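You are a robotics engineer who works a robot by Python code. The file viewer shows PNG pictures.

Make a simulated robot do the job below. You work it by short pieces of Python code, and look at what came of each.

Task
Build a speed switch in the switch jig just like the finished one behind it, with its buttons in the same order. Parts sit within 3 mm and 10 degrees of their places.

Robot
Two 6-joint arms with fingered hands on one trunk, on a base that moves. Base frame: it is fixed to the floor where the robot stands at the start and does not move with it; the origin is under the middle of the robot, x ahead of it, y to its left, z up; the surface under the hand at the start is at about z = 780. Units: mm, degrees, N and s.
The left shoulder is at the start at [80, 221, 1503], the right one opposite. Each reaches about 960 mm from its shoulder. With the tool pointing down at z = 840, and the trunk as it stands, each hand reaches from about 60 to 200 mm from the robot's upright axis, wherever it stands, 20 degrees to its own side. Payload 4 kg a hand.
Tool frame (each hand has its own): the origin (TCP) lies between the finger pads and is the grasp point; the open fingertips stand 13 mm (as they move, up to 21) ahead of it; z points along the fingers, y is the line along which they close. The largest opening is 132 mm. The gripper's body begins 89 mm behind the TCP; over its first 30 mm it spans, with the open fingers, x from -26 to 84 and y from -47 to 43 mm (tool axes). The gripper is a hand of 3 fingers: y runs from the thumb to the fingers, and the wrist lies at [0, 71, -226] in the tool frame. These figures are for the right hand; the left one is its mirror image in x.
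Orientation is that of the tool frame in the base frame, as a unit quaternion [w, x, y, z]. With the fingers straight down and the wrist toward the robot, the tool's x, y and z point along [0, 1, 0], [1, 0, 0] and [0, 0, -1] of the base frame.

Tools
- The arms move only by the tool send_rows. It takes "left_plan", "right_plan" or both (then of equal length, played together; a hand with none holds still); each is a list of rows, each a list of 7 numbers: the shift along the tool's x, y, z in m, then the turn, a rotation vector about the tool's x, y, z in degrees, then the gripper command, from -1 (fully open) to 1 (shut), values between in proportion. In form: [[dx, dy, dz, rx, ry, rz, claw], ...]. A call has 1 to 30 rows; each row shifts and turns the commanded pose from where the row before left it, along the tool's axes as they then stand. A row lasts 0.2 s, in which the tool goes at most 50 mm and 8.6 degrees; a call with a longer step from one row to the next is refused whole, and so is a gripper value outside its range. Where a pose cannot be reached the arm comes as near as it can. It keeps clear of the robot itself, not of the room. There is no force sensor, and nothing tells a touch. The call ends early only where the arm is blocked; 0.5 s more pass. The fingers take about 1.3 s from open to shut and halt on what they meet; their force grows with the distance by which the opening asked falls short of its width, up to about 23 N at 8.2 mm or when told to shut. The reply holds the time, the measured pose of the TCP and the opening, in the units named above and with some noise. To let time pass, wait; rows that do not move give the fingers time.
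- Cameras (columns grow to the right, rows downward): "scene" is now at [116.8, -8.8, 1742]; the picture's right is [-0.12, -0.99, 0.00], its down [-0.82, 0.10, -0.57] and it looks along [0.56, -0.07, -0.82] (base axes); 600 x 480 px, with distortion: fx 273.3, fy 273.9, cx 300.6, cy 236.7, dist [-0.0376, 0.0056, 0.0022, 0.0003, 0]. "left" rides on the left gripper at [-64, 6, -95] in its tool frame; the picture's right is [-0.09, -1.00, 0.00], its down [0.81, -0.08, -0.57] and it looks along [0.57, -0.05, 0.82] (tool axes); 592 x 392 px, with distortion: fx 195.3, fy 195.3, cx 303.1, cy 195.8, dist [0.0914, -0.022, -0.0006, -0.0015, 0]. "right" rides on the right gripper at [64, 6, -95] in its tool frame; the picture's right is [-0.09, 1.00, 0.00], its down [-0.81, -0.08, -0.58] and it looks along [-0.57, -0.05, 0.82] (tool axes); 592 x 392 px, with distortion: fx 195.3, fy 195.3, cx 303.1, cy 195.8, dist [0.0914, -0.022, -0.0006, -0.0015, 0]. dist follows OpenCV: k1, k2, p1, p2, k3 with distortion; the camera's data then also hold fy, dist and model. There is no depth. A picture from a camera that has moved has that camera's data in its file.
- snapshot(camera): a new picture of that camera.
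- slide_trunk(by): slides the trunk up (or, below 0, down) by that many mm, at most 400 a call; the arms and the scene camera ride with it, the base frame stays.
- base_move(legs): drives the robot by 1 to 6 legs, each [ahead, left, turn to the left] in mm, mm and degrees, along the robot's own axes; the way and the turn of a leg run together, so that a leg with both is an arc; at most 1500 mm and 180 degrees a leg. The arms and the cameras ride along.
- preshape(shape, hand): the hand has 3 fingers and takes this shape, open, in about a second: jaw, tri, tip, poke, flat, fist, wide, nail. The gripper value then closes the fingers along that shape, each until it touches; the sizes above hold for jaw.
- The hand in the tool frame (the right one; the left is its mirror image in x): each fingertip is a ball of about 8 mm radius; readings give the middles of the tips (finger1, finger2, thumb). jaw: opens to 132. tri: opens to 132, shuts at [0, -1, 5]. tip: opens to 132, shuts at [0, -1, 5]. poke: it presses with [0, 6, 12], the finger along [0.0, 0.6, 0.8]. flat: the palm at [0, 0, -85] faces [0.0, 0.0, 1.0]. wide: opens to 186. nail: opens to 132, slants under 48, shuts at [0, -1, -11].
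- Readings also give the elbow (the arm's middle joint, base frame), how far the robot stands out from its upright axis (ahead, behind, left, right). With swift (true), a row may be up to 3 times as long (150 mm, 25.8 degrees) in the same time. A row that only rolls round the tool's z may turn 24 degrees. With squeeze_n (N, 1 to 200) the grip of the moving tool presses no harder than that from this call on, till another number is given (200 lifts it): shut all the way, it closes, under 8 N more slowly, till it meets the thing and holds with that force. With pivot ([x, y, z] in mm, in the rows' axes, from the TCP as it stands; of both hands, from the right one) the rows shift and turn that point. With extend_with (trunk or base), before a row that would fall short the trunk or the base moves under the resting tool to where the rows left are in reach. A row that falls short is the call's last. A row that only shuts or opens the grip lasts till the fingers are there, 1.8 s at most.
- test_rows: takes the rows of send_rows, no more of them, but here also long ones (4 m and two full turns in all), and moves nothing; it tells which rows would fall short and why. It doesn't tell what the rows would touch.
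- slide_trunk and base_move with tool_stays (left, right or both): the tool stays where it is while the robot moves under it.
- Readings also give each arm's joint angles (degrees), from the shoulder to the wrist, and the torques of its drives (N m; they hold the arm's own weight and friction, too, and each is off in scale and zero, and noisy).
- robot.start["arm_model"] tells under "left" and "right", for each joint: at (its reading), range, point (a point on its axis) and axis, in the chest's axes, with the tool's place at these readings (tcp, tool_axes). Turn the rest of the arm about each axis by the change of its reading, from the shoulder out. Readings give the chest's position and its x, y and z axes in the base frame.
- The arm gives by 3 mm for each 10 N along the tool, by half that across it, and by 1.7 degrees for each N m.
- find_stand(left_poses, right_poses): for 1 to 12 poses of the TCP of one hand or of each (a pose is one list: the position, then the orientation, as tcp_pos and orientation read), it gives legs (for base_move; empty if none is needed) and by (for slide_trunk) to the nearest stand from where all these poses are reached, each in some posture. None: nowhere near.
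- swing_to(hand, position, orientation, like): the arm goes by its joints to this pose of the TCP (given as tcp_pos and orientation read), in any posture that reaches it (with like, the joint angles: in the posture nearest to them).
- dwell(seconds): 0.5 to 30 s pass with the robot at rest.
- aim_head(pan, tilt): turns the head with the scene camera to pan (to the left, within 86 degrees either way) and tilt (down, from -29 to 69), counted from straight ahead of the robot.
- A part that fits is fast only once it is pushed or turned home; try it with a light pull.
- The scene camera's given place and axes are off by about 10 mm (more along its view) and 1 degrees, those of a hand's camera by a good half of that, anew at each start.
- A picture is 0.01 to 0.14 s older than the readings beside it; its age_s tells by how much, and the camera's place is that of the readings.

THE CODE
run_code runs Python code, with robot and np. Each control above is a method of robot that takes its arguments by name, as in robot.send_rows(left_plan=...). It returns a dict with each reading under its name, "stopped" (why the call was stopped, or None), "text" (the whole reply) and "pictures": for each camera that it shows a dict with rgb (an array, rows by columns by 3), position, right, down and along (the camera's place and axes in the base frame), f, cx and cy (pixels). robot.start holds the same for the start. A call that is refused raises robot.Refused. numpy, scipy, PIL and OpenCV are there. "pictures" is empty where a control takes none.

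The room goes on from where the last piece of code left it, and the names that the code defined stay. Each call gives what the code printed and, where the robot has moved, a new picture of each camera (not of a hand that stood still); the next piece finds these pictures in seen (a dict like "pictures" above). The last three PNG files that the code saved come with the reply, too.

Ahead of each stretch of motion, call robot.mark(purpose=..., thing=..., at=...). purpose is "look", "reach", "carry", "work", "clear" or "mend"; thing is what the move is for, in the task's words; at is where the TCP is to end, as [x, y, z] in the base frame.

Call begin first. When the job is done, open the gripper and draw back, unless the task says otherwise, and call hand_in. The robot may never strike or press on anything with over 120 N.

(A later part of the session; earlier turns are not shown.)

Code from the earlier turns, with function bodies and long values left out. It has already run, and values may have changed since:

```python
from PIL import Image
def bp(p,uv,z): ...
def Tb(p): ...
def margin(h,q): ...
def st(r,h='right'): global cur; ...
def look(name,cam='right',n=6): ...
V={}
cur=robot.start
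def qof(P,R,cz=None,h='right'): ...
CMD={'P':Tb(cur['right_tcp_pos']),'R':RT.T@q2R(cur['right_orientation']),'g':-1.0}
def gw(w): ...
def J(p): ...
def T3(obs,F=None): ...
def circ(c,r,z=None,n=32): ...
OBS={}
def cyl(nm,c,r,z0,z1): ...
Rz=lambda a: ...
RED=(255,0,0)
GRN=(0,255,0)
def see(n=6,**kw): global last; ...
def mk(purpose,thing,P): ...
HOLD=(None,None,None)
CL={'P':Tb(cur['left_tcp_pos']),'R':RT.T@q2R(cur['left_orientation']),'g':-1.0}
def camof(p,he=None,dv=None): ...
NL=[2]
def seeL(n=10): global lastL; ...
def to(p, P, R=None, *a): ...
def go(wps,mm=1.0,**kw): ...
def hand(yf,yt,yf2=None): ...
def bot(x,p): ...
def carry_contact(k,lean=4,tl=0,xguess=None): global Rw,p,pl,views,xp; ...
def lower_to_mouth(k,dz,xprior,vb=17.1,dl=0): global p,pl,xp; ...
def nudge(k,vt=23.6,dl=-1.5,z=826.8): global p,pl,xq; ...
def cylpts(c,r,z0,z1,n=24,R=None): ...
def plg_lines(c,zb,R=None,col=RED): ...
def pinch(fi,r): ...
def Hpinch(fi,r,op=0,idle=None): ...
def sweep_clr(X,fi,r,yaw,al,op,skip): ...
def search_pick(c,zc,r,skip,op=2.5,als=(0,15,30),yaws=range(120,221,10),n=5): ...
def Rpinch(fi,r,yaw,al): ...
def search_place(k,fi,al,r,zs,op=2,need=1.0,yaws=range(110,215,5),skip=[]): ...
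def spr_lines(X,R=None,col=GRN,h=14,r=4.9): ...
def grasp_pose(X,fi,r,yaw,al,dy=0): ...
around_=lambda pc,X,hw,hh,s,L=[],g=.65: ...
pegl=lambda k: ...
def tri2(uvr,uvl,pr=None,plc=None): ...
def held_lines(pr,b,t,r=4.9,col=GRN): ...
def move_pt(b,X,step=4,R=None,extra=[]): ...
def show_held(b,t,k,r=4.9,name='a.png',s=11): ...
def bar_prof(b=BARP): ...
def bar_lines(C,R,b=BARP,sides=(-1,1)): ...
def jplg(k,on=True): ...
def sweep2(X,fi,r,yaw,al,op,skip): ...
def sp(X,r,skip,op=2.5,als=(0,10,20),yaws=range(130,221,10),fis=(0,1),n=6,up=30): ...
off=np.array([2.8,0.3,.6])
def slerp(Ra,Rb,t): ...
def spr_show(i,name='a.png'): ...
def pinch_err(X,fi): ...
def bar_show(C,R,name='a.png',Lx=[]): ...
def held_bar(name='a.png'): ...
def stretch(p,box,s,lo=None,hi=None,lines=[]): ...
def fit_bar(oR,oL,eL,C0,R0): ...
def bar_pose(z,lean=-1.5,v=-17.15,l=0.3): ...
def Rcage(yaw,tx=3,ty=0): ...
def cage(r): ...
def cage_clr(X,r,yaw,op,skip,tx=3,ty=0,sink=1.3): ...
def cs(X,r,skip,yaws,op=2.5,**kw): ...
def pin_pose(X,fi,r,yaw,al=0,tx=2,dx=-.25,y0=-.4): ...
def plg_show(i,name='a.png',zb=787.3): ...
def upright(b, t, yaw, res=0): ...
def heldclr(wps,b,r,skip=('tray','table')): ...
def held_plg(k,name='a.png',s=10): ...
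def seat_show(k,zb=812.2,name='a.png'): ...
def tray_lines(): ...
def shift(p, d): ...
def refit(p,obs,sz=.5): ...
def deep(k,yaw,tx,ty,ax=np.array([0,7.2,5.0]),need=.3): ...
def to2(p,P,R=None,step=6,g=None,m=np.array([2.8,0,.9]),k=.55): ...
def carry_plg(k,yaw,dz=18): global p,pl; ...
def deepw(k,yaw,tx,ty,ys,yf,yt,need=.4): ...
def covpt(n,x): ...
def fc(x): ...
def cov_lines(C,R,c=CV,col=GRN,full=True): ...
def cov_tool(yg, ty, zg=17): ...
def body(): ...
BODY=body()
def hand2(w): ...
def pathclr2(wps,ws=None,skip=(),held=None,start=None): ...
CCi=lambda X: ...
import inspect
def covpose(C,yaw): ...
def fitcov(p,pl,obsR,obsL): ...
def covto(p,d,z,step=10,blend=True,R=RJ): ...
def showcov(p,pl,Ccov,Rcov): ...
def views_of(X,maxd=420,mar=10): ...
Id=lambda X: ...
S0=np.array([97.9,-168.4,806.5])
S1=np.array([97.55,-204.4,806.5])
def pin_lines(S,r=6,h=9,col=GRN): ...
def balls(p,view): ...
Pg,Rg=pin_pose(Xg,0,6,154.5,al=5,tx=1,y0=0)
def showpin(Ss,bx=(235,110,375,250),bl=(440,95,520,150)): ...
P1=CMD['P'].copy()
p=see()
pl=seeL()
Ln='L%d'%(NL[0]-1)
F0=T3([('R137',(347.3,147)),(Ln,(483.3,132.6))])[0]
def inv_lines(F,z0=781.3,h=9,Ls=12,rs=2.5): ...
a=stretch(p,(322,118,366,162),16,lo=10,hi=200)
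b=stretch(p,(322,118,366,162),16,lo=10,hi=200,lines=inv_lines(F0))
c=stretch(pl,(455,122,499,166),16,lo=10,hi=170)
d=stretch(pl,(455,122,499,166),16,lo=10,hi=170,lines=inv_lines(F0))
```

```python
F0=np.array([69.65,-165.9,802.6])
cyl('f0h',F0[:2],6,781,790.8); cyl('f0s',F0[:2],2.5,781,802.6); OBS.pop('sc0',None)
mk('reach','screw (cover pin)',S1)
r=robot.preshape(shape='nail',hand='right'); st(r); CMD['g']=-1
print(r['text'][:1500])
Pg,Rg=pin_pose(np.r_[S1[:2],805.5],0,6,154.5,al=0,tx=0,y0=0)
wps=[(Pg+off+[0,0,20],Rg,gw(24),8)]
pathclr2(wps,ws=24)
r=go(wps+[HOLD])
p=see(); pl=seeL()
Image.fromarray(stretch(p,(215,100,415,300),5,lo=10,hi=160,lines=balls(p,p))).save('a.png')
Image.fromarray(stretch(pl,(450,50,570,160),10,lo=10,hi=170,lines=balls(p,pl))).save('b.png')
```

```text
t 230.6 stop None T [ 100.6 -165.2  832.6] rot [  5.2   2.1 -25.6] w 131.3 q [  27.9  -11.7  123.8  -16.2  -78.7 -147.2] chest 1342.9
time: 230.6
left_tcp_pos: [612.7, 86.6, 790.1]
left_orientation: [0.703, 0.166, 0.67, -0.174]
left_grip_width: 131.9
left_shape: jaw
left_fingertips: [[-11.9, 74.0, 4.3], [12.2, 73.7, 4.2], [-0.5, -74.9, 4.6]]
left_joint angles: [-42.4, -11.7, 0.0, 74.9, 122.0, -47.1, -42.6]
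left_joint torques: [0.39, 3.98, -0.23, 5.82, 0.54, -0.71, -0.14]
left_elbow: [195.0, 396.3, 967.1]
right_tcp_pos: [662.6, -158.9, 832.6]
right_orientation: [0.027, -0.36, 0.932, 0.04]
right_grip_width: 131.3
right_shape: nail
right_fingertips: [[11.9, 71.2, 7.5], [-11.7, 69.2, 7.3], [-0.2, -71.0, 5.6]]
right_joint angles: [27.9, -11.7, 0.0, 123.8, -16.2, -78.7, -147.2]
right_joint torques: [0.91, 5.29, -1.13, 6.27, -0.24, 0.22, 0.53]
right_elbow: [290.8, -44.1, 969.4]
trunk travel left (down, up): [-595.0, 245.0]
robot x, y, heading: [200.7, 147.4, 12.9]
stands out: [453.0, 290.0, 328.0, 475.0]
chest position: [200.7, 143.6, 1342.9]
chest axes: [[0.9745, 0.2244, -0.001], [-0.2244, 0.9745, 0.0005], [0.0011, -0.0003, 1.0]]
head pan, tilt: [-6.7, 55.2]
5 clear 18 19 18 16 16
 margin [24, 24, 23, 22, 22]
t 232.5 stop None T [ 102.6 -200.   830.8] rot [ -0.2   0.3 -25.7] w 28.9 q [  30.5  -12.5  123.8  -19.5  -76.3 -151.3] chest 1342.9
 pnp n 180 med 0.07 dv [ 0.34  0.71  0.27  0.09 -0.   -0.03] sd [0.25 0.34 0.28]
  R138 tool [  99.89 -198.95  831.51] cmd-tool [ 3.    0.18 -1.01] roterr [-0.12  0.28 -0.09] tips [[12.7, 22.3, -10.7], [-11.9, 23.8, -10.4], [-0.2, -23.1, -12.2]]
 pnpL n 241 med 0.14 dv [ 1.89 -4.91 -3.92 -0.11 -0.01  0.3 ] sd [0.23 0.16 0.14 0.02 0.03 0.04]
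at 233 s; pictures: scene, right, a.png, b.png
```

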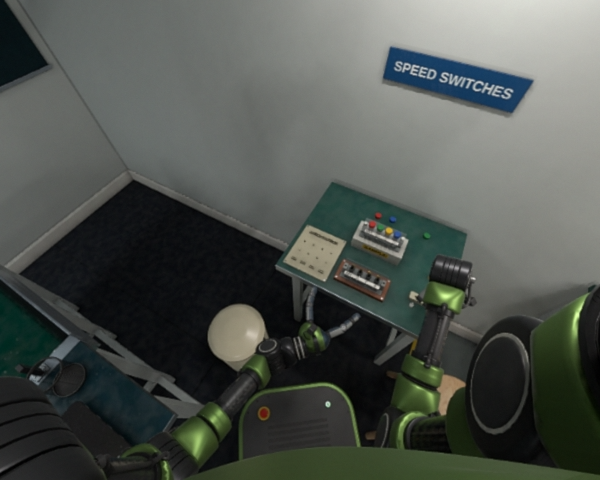

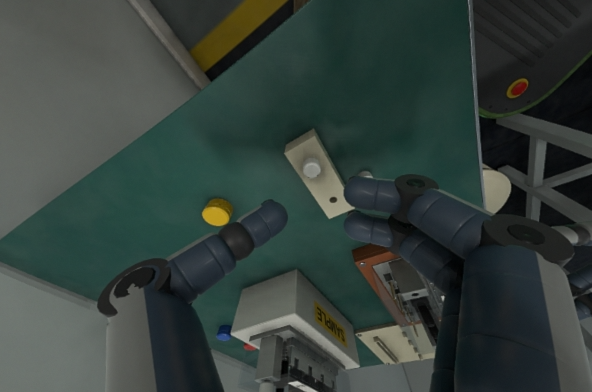

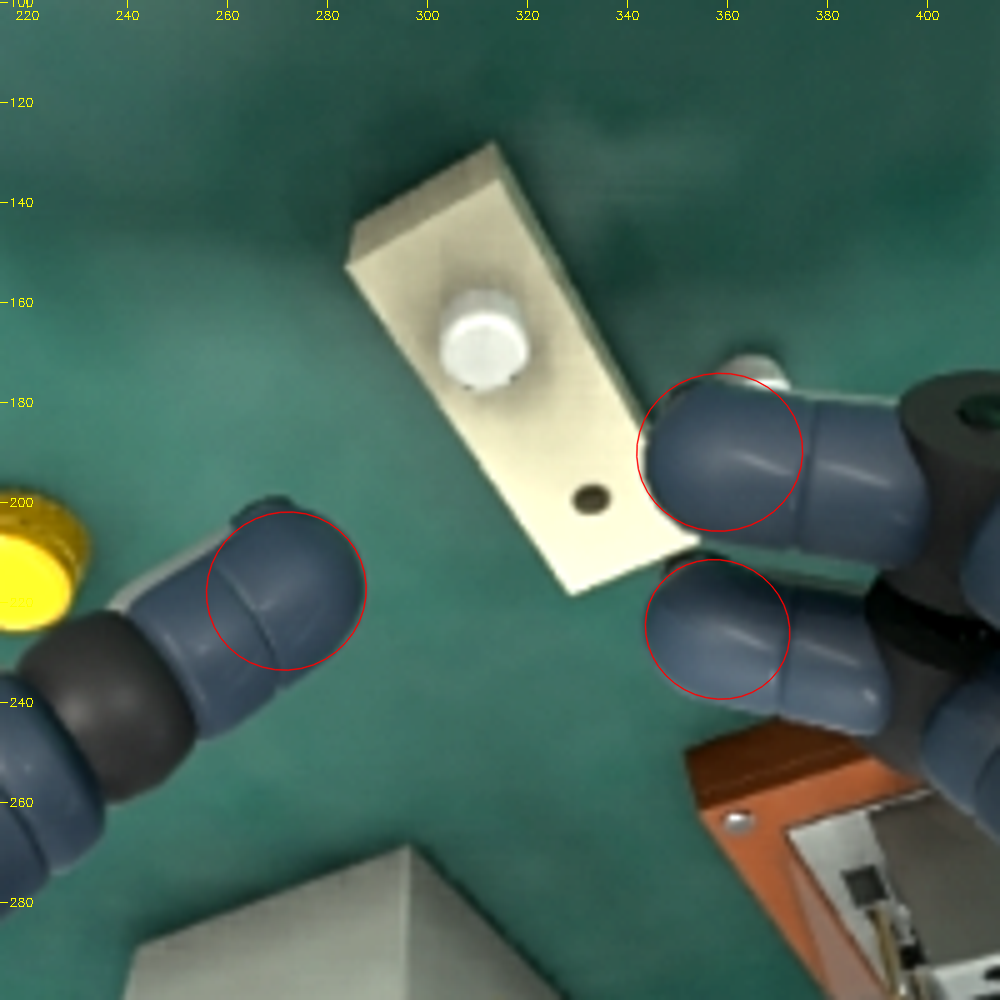

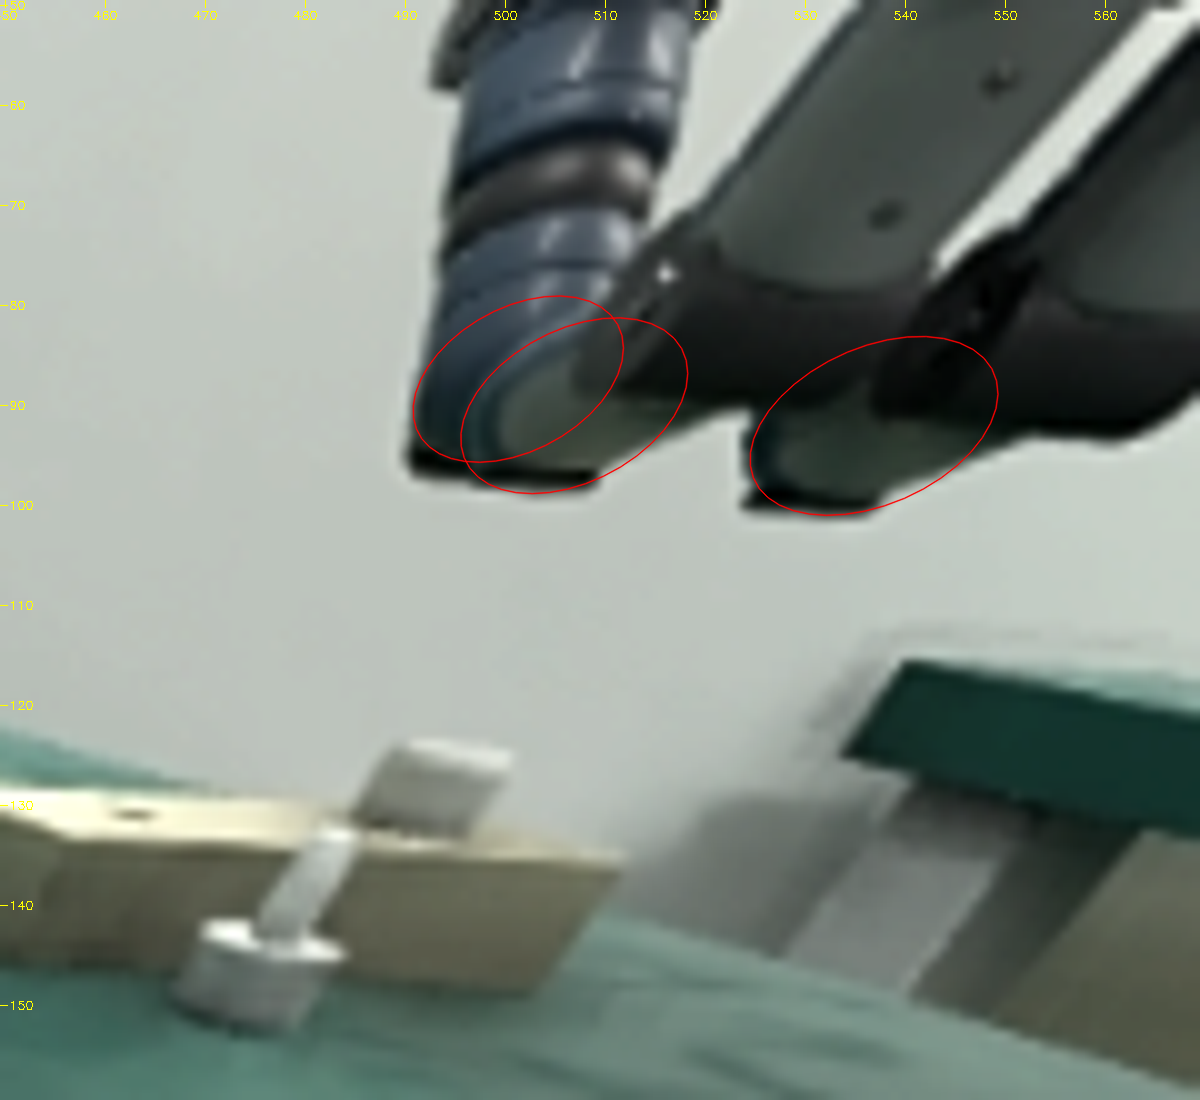

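```python
q=look('Rz1',n=20); 
a=stretch(q,(235,185,300,250),11,lo=15,hi=90); b=stretch(q,(335,165,400,230),11,lo=15,hi=90)
Image.fromarray(np.concatenate([a,b],1)).save('a.png')
Image.fromarray(stretch(pl,(485,75,560,110),20,lo=0,hi=120)).save('b.png')
print([ (k,V[k].get('w'),V[k]['tips'].tolist()) for k in V if k[0]=='R' and 'tips' in V[k]][-45:])
```

```text
[('R94', 0.2, [[11.9, 8.2, 6.5], [-12.1, 3.7, 3.9], [-0.3, -8.8, 3.6]]), ('R95', 0.2, [[11.9, 8.2, 6.5], [-12.1, 3.7, 3.9], [-0.3, -8.8, 3.6]]), ('R96', 6.8, [[12.0, 13.4, 4.7], [-11.8, 10.4, 4.8], [0.4, -12.5, 4.7]]), ('R97', 5.2, [[12.1, 11.2, 5.5], [-11.8, 10.4, 4.8], [-0.2, -12.2, 4.5]]), ('R98', 5.2, [[12.1, 11.2, 5.5], [-11.8, 10.4, 4.8], [-0.2, -12.2, 4.5]]), ('R99', 13.6, [[12.9, 16.1, 5.6], [-12.7, 15.2, 4.9], [-0.2, -14.8, 3.7]]), ('R100', 0.2, [[11.7, 3.1, 4.2], [-11.8, 3.3, 2.9], [-0.6, -3.4, 1.6]]), ('R101', 11.0, [[12.5, 16.0, 5.7], [-12.7, 15.6, 5.2], [-0.4, -14.0, 4.4]]), ('R102', 9.6, [[12.6, 12.8, 5.6], [-11.1, 12.7, 4.2], [-0.4, -14.0, 4.4]]), ('R103', 8.0, [[12.2, 13.0, 5.8], [-11.8, 14.3, 5.6], [-0.4, -14.0, 4.4]]), ('R104', 9.9, [[12.7, 12.9, 4.8], [-12.0, 13.8, 5.0], [-0.4, -14.0, 4.4]]), ('R105', 9.6, [[11.9, 13.1, 5.5], [-12.0, 14.2, 4.5], [-0.4, -14.0, 4.4]]), ('R106', 9.4, [[12.7, 13.1, 6.2], [-12.3, 13.7, 6.9], [-0.4, -14.0, 4.4]]), ('R107', 9.4, [[12.7, 13.1, 6.2], [-12.3, 13.7, 6.9], [-0.4, -14.0, 4.4]]), ('R108', 9.4, [[12.7, 13.1, 6.2], [-12.3, 13.7, 6.9], [-0.4, -14.0, 4.4]]), ('R109', 4.3, [[12.1, 8.1, 4.4], [-11.2, 11.1, 5.4], [0.2, -11.1, 4.6]]), ('R110', 4.2, [[11.3, 9.0, 5.1], [-11.2, 11.1, 5.4], [0.2, -11.1, 4.6]]), ('R111', 3.2, [[11.8, 8.3, 5.8], [-11.2, 11.1, 5.4], [0.2, -11.1, 4.6]]), ('R112', 3.9, [[11.8, 8.3, 5.8], [-11.2, 9.7, 6.0], [0.2, -11.1, 4.6]]), ('R113', 9.2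, [[11.5, 12.4, 5.3], [-11.8, 12.0, 4.6], [1.0, -14.1, 3.9]]), ('R114', 11.6, [[12.6, 12.8, 4.3], [-11.6, 13.1, 5.0], [0.3, -14.4, 4.5]]), ('R115', 11.6, [[12.6, 12.8, 4.3], [-11.6, 13.1, 5.0], [0.3, -14.4, 4.5]]), ('R116', 0.8, [[11.9, 10.1, 5.6], [-11.5, 4.3, 4.5], [0.0, -6.4, 3.2]]), ('R117', 0.0, [[11.9, 10.1, 5.6], [-11.5, 4.3, 4.5], [-0.2, -6.9, 4.7]]), ('R118', 0.0, [[11.9, 10.1, 5.6], [-11.5, 4.3, 4.5], [-0.2, -6.9, 4.7]]), ('R119', 9.8, [[11.8, 11.7, 4.6], [-12.1, 11.8, 5.1], [0.3, -13.1, 3.6]]), ('R120', 9.8, [[12.3, 14.4, 4.9], [-12.0, 13.5, 4.4], [-0.5, -14.5, 4.4]]), ('R121', 9.8, [[12.3, 14.4, 4.9], [-12.0, 13.5, 4.4], [-0.5, -14.5, 4.4]]), ('R122', 0.4, [[11.5, 9.8, 5.6], [-11.7, 3.3, 3.9], [-0.2, -7.9, 3.8]]), ('R123', 0.4, [[11.7, 9.0, 5.0], [-11.7, 3.3, 3.9], [-0.2, -7.9, 3.8]]), ('R124', 0.4, [[11.7, 9.0, 5.0], [-11.7, 3.3, 3.9], [-0.2, -7.9, 3.8]]), ('R125', 7.0, [[12.3, 11.5, 4.5], [-12.2, 10.4, 4.7], [-0.2, -13.1, 4.7]]), ('R126', 77.1, [[12.0, 46.2, 6.1], [-11.6, 45.4, 4.7], [0.9, -47.5, 5.2]]), ('R127', 77.1, [[12.0, 46.2, 6.1], [-11.6, 45.4, 4.7], [0.9, -47.5, 5.2]]), ('R128', 53.2, [[11.6, 33.7, 4.7], [-12.5, 34.2, 5.2], [0.3, -36.1, 3.9]]), ('R129', 53.2, [[11.6, 33.7, 4.7], [-12.5, 34.2, 5.2], [0.3, -36.1, 3.9]]), ('R130', 53.2, [[11.6, 33.7, 4.7], [-12.5, 34.2, 5.2], [0.3, -36.1, 3.9]]), ('R131', 53.2, [[11.6, 33.7, 4.7], [-12.5, 34.2, 5.2], [0.3, -36.1, 3.9]]), ('R132', 53.2, [[11.6, 33.7, 4.7], [-12.5, 34.2, 5.2], [0.3, -36.1, 3.9]]), ('R133', 53.2, [[11.6, 33.7, 4.7], [-12.5, 34.2, 5.2], [0.3, -36.1, 3.9]]), ('R134', 21.1, [[12.3, 17.8, 4.0], [-12.6, 18.5, 3.6], [0.2, -16.4, 2.9]]), ('R135', 19.1, [[11.5, 18.8, 6.5], [-11.8, 18.5, 5.4], [-0.1, -19.4, 4.0]]), ('R136', 12.7, [[12.3, 13.5, 5.2], [-11.9, 12.2, 5.6], [0.6, -14.3, 3.5]]), ('R137',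 6.6, [[11.8, 12.0, 4.9], [-11.9, 12.2, 5.6], [-0.4, -13.0, 5.8]]), ('R138', 28.9, [[12.7, 22.3, -10.7], [-11.9, 23.8, -10.4], [-0.2, -23.1, -12.2]])]
at 233 s; pictures: a.png, b.png
```

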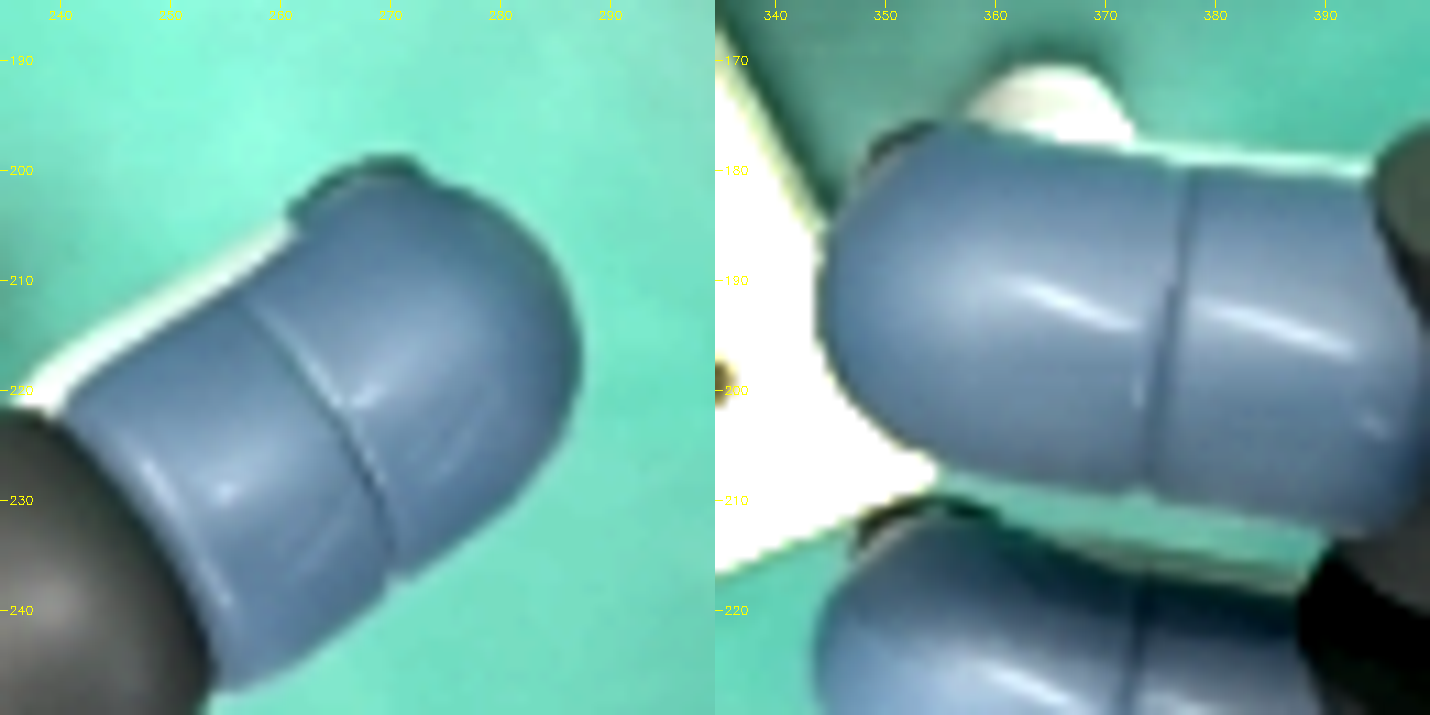

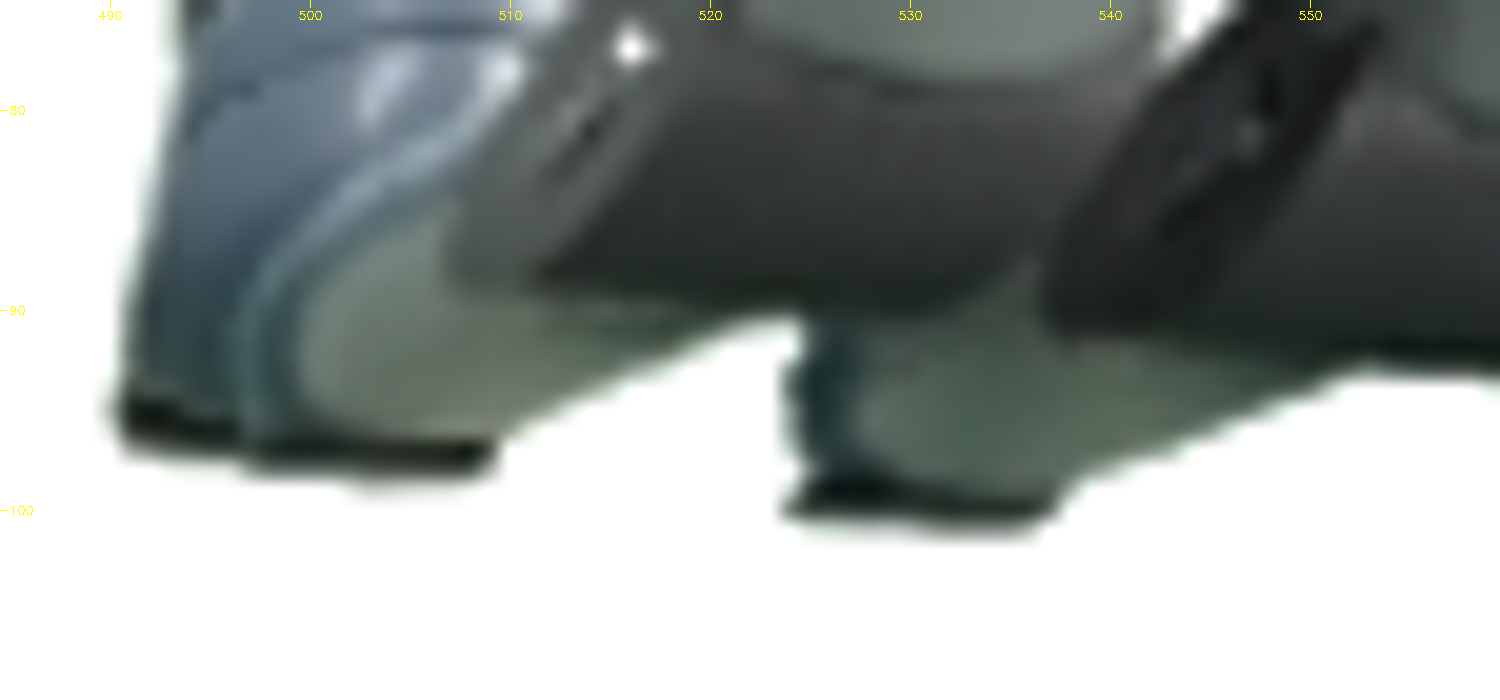

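```python
def toolcam(p):
    c=dict(camof(p)); R,P=p['R'],p['P']
    c['position']=R.T@(c['position']-P)
    for k in ('right','down','along'): c[k]=R.T@c[k]
    return c
ct=toolcam(p)
for nm,pts_,z in (('thumb',[(260.5,204),(265,200),(270,198.7),(273,200)],-3.5),('f1',[(347,181.5),(349,178),(353,175.7)],-3.5),('f2',[(347,214.5),(349,211.5),(354,209.8)],-3.5)):
    for uv in pts_: print(nm,uv,bp(ct,uv,z).round(1))
for nm,uv in (('thumb',(271.2,217.3)),('f1',(359.5,191.3)),('f2',(357.5,225.5))): print(nm,bp(ct,uv,-11).round(1))
def nail_lines(p,fr=7.5,bk=-2,hw=5.5,dz=8,tips=None):
    L=[]; tips=p['tips'] if tips is None else tips
    for t,s in zip(tips,(-1,-1,1)):
        X=np.array([(t[0]+x,t[1]+s*y,t[2]+dz) for x,y in [(-hw,bk),(-hw,fr-2),(-hw+2,fr),(hw-2,fr),(hw,fr-2),(hw,bk),(-hw,bk)]])
        L.append((p['P']+X@p['R'].T,GRN))
    return L
tp=np.array([[12,23,-11],[-12,23,-11],[0,-23.4,-11.6]])
Image.fromarray(stretch(pl,(485,75,560,110),20,lo=0,hi=160,lines=nail_lines(p,tips=tp))).save('b.png')
a=stretch(p,(235,185,300,250),11,lo=15,hi=90,lines=nail_lines(p,tips=tp)); b=stretch(p,(335,165,400,230),11,lo=15,hi=90,lines=nail_lines(p,tips=tp))
Image.fromarray(np.concatenate([a,b],1)).save('a.png')
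```

```text
thumb (260.5, 204) [  2.9 -30.3  -3.5]
thumb (265, 200) [  5.5 -27.2  -3.5]
thumb (270, 198.7) [  6.2 -24.2  -3.5]
thumb (273, 200) [  5.1 -22.7  -3.5]
f1 (347, 181.5) [13.6 18.2 -3.5]
f1 (349, 178) [15.6 19.1 -3.5]
f1 (353, 175.7) [16.8 21.1 -3.5]
f2 (347, 214.5) [-9.5 19.  -3.5]
f2 (349, 211.5) [-7.3 20.1 -3.5]
f2 (354, 209.8) [-6.2 22.9 -3.5]
thumb [ -1.  -23.9 -11. ]
f1 [ 12.1  23.  -11. ]
f2 [-11.5  23.5 -11. ]
at 233 s; pictures: b.png, a.png
```

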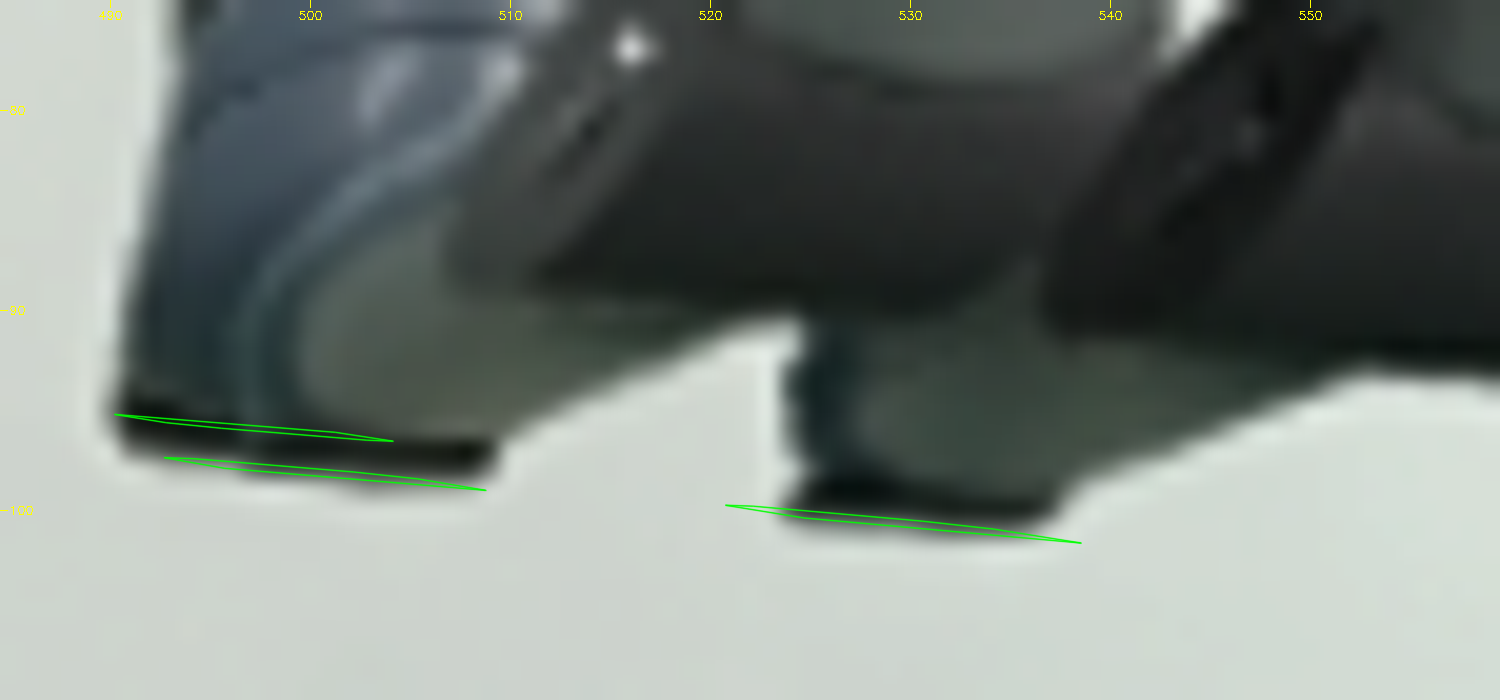

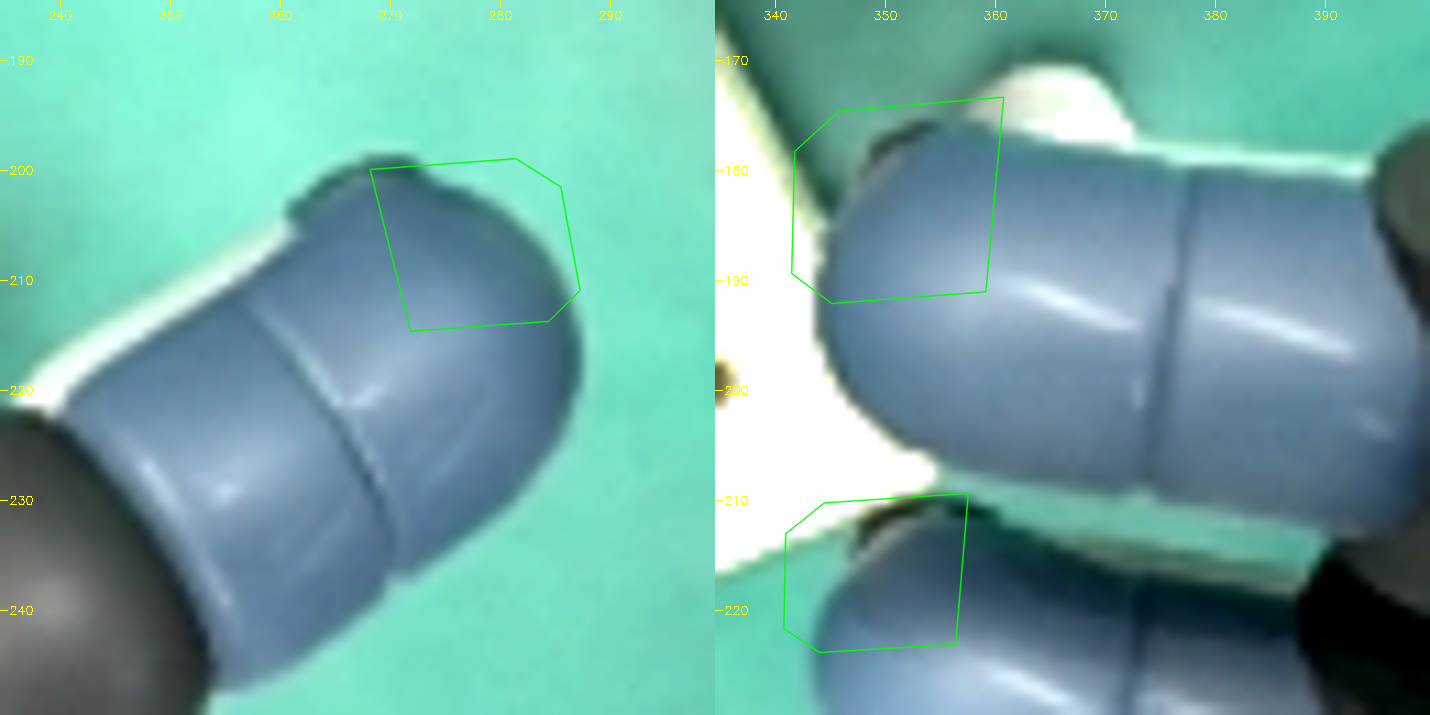

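```python
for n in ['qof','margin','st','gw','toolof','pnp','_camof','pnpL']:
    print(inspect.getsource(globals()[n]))
for s in ('left','right'):
    print(s,[(j['at'],j['range']) if isinstance(j,dict) else j for j in robot.start['arm_model'][s]['joints']] if 'joints' in robot.start['arm_model'][s] else robot.start['arm_model'][s])
print(CL); print(Tb([200.7,147.4,0]))
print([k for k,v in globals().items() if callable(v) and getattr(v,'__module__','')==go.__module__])
```

```text
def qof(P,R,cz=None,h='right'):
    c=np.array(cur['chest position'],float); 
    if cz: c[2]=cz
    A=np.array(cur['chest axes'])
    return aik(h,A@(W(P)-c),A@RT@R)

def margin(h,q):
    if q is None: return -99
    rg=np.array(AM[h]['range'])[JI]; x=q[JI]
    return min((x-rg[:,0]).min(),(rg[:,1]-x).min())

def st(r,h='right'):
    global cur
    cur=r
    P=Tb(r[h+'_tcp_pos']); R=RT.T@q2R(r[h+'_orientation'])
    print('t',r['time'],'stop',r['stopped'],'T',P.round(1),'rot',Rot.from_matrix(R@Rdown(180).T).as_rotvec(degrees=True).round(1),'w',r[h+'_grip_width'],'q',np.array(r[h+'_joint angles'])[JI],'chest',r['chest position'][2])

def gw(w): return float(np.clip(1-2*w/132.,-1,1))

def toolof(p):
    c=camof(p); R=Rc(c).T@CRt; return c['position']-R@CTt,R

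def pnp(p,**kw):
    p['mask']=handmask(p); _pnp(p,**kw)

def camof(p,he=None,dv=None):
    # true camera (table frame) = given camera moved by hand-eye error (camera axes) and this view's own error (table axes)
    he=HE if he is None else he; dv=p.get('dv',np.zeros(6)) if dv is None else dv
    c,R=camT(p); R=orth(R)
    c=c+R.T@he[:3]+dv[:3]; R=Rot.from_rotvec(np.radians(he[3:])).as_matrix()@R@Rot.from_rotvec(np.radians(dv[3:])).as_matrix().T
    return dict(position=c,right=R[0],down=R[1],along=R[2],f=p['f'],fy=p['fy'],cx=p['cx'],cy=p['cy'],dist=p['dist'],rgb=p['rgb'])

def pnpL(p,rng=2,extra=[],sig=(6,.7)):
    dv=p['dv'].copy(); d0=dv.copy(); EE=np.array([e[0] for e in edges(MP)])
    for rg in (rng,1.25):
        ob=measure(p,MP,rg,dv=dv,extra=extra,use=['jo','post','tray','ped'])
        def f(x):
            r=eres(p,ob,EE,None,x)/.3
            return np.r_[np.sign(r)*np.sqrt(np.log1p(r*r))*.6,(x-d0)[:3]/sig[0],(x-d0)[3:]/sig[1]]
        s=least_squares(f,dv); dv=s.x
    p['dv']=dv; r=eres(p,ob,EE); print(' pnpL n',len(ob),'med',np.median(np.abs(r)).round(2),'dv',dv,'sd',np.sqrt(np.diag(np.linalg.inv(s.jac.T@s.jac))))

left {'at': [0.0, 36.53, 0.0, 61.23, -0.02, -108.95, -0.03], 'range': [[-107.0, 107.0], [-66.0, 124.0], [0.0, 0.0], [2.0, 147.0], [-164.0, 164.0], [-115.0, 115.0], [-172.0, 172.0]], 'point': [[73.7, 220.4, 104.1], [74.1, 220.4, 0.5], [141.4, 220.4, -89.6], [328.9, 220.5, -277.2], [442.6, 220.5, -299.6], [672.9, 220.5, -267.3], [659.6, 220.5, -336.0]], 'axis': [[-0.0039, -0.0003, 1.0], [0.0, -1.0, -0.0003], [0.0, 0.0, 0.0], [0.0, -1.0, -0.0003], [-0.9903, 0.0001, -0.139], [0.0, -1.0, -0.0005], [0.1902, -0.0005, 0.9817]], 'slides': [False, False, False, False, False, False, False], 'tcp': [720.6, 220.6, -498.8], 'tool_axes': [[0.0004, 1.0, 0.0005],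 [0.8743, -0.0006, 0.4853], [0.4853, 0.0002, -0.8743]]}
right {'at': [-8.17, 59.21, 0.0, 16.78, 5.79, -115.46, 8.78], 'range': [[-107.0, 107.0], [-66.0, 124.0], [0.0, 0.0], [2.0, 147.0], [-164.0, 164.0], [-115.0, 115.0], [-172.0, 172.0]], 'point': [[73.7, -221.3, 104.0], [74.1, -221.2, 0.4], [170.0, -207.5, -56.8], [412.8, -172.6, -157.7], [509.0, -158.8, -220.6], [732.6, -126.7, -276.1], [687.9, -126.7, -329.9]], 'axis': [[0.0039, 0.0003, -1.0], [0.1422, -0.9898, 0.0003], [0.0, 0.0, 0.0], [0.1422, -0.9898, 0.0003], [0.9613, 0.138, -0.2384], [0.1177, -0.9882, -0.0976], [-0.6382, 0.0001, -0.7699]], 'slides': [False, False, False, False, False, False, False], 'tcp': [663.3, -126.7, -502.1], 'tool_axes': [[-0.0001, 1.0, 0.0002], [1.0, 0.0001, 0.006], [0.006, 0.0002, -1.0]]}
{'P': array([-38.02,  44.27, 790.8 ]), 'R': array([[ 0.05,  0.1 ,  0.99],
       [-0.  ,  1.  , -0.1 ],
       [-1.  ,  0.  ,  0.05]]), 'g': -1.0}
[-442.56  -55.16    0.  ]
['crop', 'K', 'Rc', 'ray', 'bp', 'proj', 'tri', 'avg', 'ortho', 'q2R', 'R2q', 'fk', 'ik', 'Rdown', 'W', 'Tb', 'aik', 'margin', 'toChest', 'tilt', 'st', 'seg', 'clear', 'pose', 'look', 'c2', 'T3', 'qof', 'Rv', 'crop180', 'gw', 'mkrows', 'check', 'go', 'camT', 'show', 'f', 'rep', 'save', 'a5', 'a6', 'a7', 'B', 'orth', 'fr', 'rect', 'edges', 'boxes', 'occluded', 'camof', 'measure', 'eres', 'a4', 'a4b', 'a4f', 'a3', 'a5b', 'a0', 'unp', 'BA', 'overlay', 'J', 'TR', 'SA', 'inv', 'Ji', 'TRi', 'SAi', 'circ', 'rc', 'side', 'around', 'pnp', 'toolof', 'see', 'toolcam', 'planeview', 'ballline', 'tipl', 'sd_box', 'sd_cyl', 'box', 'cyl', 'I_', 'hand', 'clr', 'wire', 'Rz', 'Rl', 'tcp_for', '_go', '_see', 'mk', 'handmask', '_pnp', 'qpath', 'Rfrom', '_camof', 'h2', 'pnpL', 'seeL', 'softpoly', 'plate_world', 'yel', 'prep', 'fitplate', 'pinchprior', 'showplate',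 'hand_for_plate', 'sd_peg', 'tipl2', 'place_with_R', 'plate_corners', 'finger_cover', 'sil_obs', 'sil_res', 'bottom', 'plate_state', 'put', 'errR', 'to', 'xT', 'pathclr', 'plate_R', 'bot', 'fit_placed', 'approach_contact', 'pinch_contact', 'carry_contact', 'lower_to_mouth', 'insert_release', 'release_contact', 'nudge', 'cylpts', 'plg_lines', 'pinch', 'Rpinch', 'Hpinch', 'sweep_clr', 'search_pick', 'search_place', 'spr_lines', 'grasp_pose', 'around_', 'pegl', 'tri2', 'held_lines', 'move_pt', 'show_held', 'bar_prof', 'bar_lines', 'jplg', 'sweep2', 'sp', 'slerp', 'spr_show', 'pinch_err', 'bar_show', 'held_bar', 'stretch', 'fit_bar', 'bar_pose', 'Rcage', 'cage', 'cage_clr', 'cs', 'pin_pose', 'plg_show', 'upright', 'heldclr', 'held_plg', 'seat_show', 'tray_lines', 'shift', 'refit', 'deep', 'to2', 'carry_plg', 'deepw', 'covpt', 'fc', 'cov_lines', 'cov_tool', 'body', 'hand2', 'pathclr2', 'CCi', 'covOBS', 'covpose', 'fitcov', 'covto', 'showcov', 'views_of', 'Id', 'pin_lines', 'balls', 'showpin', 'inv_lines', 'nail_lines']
at 233 s; pictures: none, as the robot has not moved
```

```python
print(BODY.round(0))
def gripf(s,r,phi):
    # two-ball pinch with the finger at x=12*s: centre, pinch axis, direction of the thing's axis (tool frame)
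    Dd=16.3+2*r; dy=np.sqrt(Dd*Dd-144); yt=-.3-dy/2; k=(8.5+r)/Dd
    a=np.array([12*s,dy,0])/Dd; e=np.array([dy*s,-12,0])/Dd
    ph=np.radians(phi); d=np.cos(ph)*np.array([0,0,1.])+np.sin(ph)*e
    return np.array([s*12*k,yt+dy*k,4.3]),a,d,yt+dy,yt
def toolpose(g,X,a_w,d_w):
    c,a,d=g[:3]; R=np.c_[a_w,d_w,np.cross(a_w,d_w)]@np.c_[a,d,np.cross(a,d)].T
    return np.array(X)-R@c,R
def nails(yf,yt,yf2=None):
    yf2=yf if yf2 is None else yf2
    return np.array([(x+dx,y,13,1.2) for x,y in ((12,yf),(-12,yf2),(0,yt-3.5)) for dx in (-4,0,4)])
def Hs(g,h,op=0,idle=0,s=1):
    yf,yt=g[3]+op,g[4]-op; y1,y2=(yf,yf-idle) if s==1 else (yf-idle,yf)
    B_=BODY*([1,1,1,1] if h=='right' else [-1,1,1,1])
    return np.r_[hand(y1,yt,y2),nails(y1,yt,y2),B_]
def hh(HA,PA,RA,HB,PB,RB):
    A=PA+HA[:,:3]@RA.T; B_=PB+HB[:,:3]@RB.T
    return (np.linalg.norm(A[:,None]-B_[None],axis=2)-HA[:,3][:,None]-HB[:,3][None]).min()
u=np.array([0,0,1.]); aR=np.array([1.,0,0])
res=[]
for sR in (1,-1):
  for sL in (1,-1):
    for sg in (90,-90):
      row=[]
      for gR,gL in ((0,0),(15,15),(30,0),(0,30),(30,15),(30,30),(45,30),(45,15),(45,45)):
        g1=gripf(sR,2.5,gR); g2=gripf(sL,6,gL)
        PR,RR=toolpose(g1,-7.5*u,aR,u); best=[]
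        for da in (-20,-10,0,10,20):
            PL_,RL=toolpose(g2,4.5*u,Rz(sg+da)@aR,-u)
            best.append(min(hh(Hs(g1,'right',o1,3,sR),PR,RR,Hs(g2,'left',o2,2,sL),PL_,RL) for o1,o2 in ((0,0),(0,4),(4,0))))
        row.append('%d/%d:%.1f(%d)'%(gR,gL,max(best),(np.argmax(best)-2)*10))
      print(sR,sL,sg,' '.join(row))
```

```text
[[ -15.  -35. -100.   13.]
 [ -15.  -35. -125.   13.]
 [ -15.    0. -100.   13.]
 [ -15.    0. -125.   13.]
 [ -15.   32. -100.   13.]
 [ -15.   32. -125.   13.]
 [  15.  -35. -100.   13.]
 [  15.  -35. -125.   13.]
 [  15.    0. -100.   13.]
 [  15.    0. -125.   13.]
 [  15.   32. -100.   13.]
 [  15.   32. -125.   13.]
 [  45.  -35. -100.   13.]
 [  45.  -35. -125.   13.]
 [  45.    0. -100.   13.]
 [  45.    0. -125.   13.]
 [  45.   32. -100.   13.]
 [  45.   32. -125.   13.]
 [  72.  -35. -100.   13.]
 [  72.  -35. -125.   13.]
 [  72.    0. -100.   13.]
 [  72.    0. -125.   13.]
 [  72.   32. -100.   13.]
 [  72.   32. -125.   13.]
 [   0.    0. -140.   45.]
 [   0.   18. -162.   45.]
 [   0.   36. -183.   45.]
 [   0.   53. -204.   45.]
 [   0.   71. -226.   45.]]
1 1 90 0/0:-2.1(-20) 15/15:0.6(-10) 30/0:-1.6(-20) 0/30:-1.8(-20) 30/15:1.7(20) 30/30:2.5(0) 45/30:3.6(10) 45/15:2.0(20) 45/45:4.1(10)
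1 1 -90 0/0:-2.8(-20) 15/15:-0.4(-20) 30/0:-3.8(20) 0/30:-2.9(-20) 30/15:0.2(20) 30/30:1.3(0) 45/30:3.3(10) 45/15:-0.9(20) 45/45:3.6(10)
1 -1 90 0/0:-2.0(-20) 15/15:-0.3(-20) 30/0:-2.5(-20) 0/30:-2.1(-20) 30/15:0.1(-10) 30/30:1.5(20) 45/30:2.4(10) 45/15:0.7(-20) 45/45:3.9(10)
1 -1 -90 0/0:-3.4(-20) 15/15:0.4(-20) 30/0:0.5(-10) 0/30:-3.3(-20) 30/15:1.4(-10) 30/30:1.5(-10) 45/30:3.6(0) 45/15:3.1(0) 45/45:3.9(10)
-1 1 90 0/0:-3.4(20) 15/15:0.4(20) 30/0:0.5(10) 0/30:-3.3(20) 30/15:1.4(10) 30/30:1.5(10) 45/30:3.6(0) 45/15:3.1(0) 45/45:3.9(-10)
-1 1 -90 0/0:-2.0(20) 15/15:-0.3(20) 30/0:-2.5(20) 0/30:-2.1(20) 30/15:0.1(10) 30/30:1.5(-20) 45/30:2.4(-10) 45/15:0.7(20) 45/45:3.9(-10)
-1 -1 90 0/0:-2.8(20) 15/15:-0.4(20) 30/0:-3.8(-20) 0/30:-2.9(20) 30/15:0.2(-20) 30/30:1.3(0) 45/30:3.3(-10) 45/15:-0.9(-20) 45/45:3.6(-10)
-1 -1 -90 0/0:-2.1(20) 15/15:0.6(10) 30/0:-1.6(20) 0/30:-1.8(20) 30/15:1.7(-20) 30/30:2.5(0) 45/30:3.6(-10) 45/15:2.0(-20) 45/45:4.1(-10)
at 233 s; pictures: none, as the robot has not moved
```

```python
dn=np.array([0,0,-1.])
def hd(a): return np.array([np.cos(np.radians(a)),np.sin(np.radians(a)),0])
def clrH(H,P,R,skip=()):
    X=P+H[:,:3]@R.T
    return min((round(float((f(X)-H[:,3]).min()),1),k) for k,f in OBS.items() if k not in skip)
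print('right pick')
Xs=np.r_[F0[:2],799.3]
for s in (1,-1):
    for gam in (30,40):
        g=gripf(s,2.5,gam); row=[]
        for az in range(0,360,15):
            P,R=toolpose(g,Xs,hd(az),dn); q=qof(P,R); m=margin('right',q)
            c=clrH(Hs(g,'right',3,0,s),P,R,('f0s','sc1'))
            if m>3 and c[0]>-1: row.append('%d:m%d c%.1f q6 %d'%(az,m,c[0],q[6]))
        print(s,gam,row)
print('left insert')
for nm,l in (('L',62.8),('R',-62.8)):
  for s in (1,-1):
    for gam in (30,):
        g=gripf(s,6,gam); row=[]
        for az in range(0,360,15):
            P,R=toolpose(g,J((0,l,843)),hd(az),dn); q=qof(P,R,h='left'); m=min(margin('left',q),margin('left',qof(P+[0,0,25],R,h='left')))
            c=clrH(Hs(g,'left',3,0,s),P,R,('sc1',))
            if m>3 and c[0]>0: row.append('%d:m%d c%.1f q6 %d'%(az,m,c[0],q[6]))
        print(nm,s,gam,row)
```

```text
right pick
1 30 ['90:m6 c2.3 q6 -37', '105:m17 c2.3 q6 -52', '120:m21 c1.1 q6 -69', '270:m6 c1.1 q6 139']
1 40 ['75:m4 c2.1 q6 -12', '90:m17 c2.3 q6 -27', '105:m21 c2.3 q6 -44', '120:m20 c0.0 q6 -65']
-1 30 ['240:m21 c1.1 q6 82', '255:m21 c2.3 q6 64', '270:m14 c2.3 q6 48', '285:m4 c2.3 q6 33']
-1 40 ['240:m20 c0.0 q6 83', '255:m20 c2.3 q6 59', '270:m21 c2.3 q6 39', '285:m13 c2.1 q6 23']
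left insert
L 1 30 ['210:m7 c0.4 q6 -162', '225:m21 c1.8 q6 -147']
L -1 30 ['225:m33 c1.2 q6 -90']
R 1 30 ['45:m4 c1.8 q6 31', '135:m44 c1.5 q6 127']
R -1 30 ['120:m8 c0.2 q6 160', '150:m6 c0.2 q6 -165']
at 233 s; pictures: none, as the robot has not moved
```

```python
import itertools,time
print('left insert')
INS={}
for nm,l in (('L',62.8),('R',-62.8)):
  for s in (1,-1):
    for gam in (15,30,45):
        g=gripf(s,6,gam); row=[]; INS[nm,s,gam]=[]
        for az in range(0,360,10):
            P,R=toolpose(g,J((0,l,844)),hd(az),dn); q=qof(P,R,h='left'); m=min(margin('left',q),margin('left',qof(P+[0,0,25],R,h='left')))
            if m<=3: continue
            c=clrH(Hs(g,'left',3,0,s),P,R,('sc1',))
            if c[0]>0.5: row.append('%d:m%d c%.1f q6 %d'%(az,m,c[0],q[6])); INS[nm,s,gam].append((az,m,c[0],q))
        print(nm,s,gam,row)
```

```text
left insert
L 1 15 ['140:m34 c1.4 q6 119', '150:m37 c1.4 q6 130', '160:m29 c1.4 q6 141', '170:m19 c1.4 q6 152', '180:m7 c1.4 q6 164', '210:m7 c1.4 q6 -163', '220:m17 c2.1 q6 -153', '230:m26 c2.5 q6 -143']
L 1 30 ['140:m41 c0.8 q6 119', '150:m40 c0.8 q6 131', '160:m28 c0.8 q6 143', '170:m16 c0.8 q6 155', '180:m5 c0.8 q6 166', '210:m7 c1.2 q6 -162', '220:m16 c2.8 q6 -152', '230:m26 c2.8 q6 -142']
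L 1 45 ['50:m6 c0.8 q6 16', '150:m36 c0.8 q6 135', '160:m24 c0.8 q6 147', '170:m12 c0.8 q6 159']
L -1 15 ['40:m3 c1.4 q6 80', '130:m7 c1.4 q6 163', '160:m8 c1.4 q6 -163', '170:m19 c0.6 q6 -152']
L -1 30 ['130:m7 c0.8 q6 162', '160:m5 c0.8 q6 -166', '170:m16 c0.8 q6 -155', '180:m28 c0.8 q6 -143', '190:m40 c0.8 q6 -131', '200:m41 c0.8 q6 -119', '210:m38 c0.8 q6 -107', '220:m35 c2.5 q6 -96']
L -1 45 ['170:m12 c0.8 q6 -159', '180:m24 c0.8 q6 -147', '190:m36 c0.8 q6 -135', '200:m49 c0.8 q6 -122', '210:m49 c1.0 q6 -108', '220:m48 c1.5 q6 -94']
R 1 15 ['130:m38 c0.8 q6 120', '200:m10 c1.4 q6 -160', '210:m20 c1.4 q6 -149', '220:m30 c1.4 q6 -139', '230:m31 c1.4 q6 -129']
R 1 30 ['50:m6 c2.8 q6 36', '140:m38 c2.8 q6 133', '150:m26 c0.8 q6 145', '160:m14 c0.8 q6 157', '200:m11 c0.8 q6 -156', '210:m17 c0.8 q6 -143']
R 1 45 ['30:m4 c3.0 q6 6', '40:m9 c3.7 q6 16', '50:m16 c2.5 q6 26', '140:m34 c1.8 q6 137', '150:m21 c0.9 q6 150', '160:m9 c0.8 q6 162']
R -1 15 ['120:m7 c0.6 q6 163', '150:m9 c1.4 q6 -162', '160:m21 c1.4 q6 -150', '170:m32 c1.4 q6 -138', '180:m40 c1.4 q6 -127', '190:m36 c1.4 q6 -116', '200:m32 c1.4 q6 -106', '210:m28 c1.4 q6 -96', '220:m23 c1.4 q6 -87']
R -1 30 ['150:m6 c1.0 q6 -165', '160:m17 c0.8 q6 -154', '170:m30 c0.8 q6 -141', '180:m42 c0.8 q6 -129', '190:m43 c0.8 q6 -117', '200:m40 c0.8 q6 -105', '210:m37 c0.8 q6 -93', '220:m32 c0.8 q6 -83']
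R -1 45 ['160:m12 c0.9 q6 -159', '170:m25 c0.8 q6 -146', '180:m38 c0.8 q6 -133', '190:m52 c0.8 q6 -119', '200:m51 c0.8 q6 -105', '210:m49 c0.8 q6 -91']
at 233 s; pictures: none, as the robot has not moved
```

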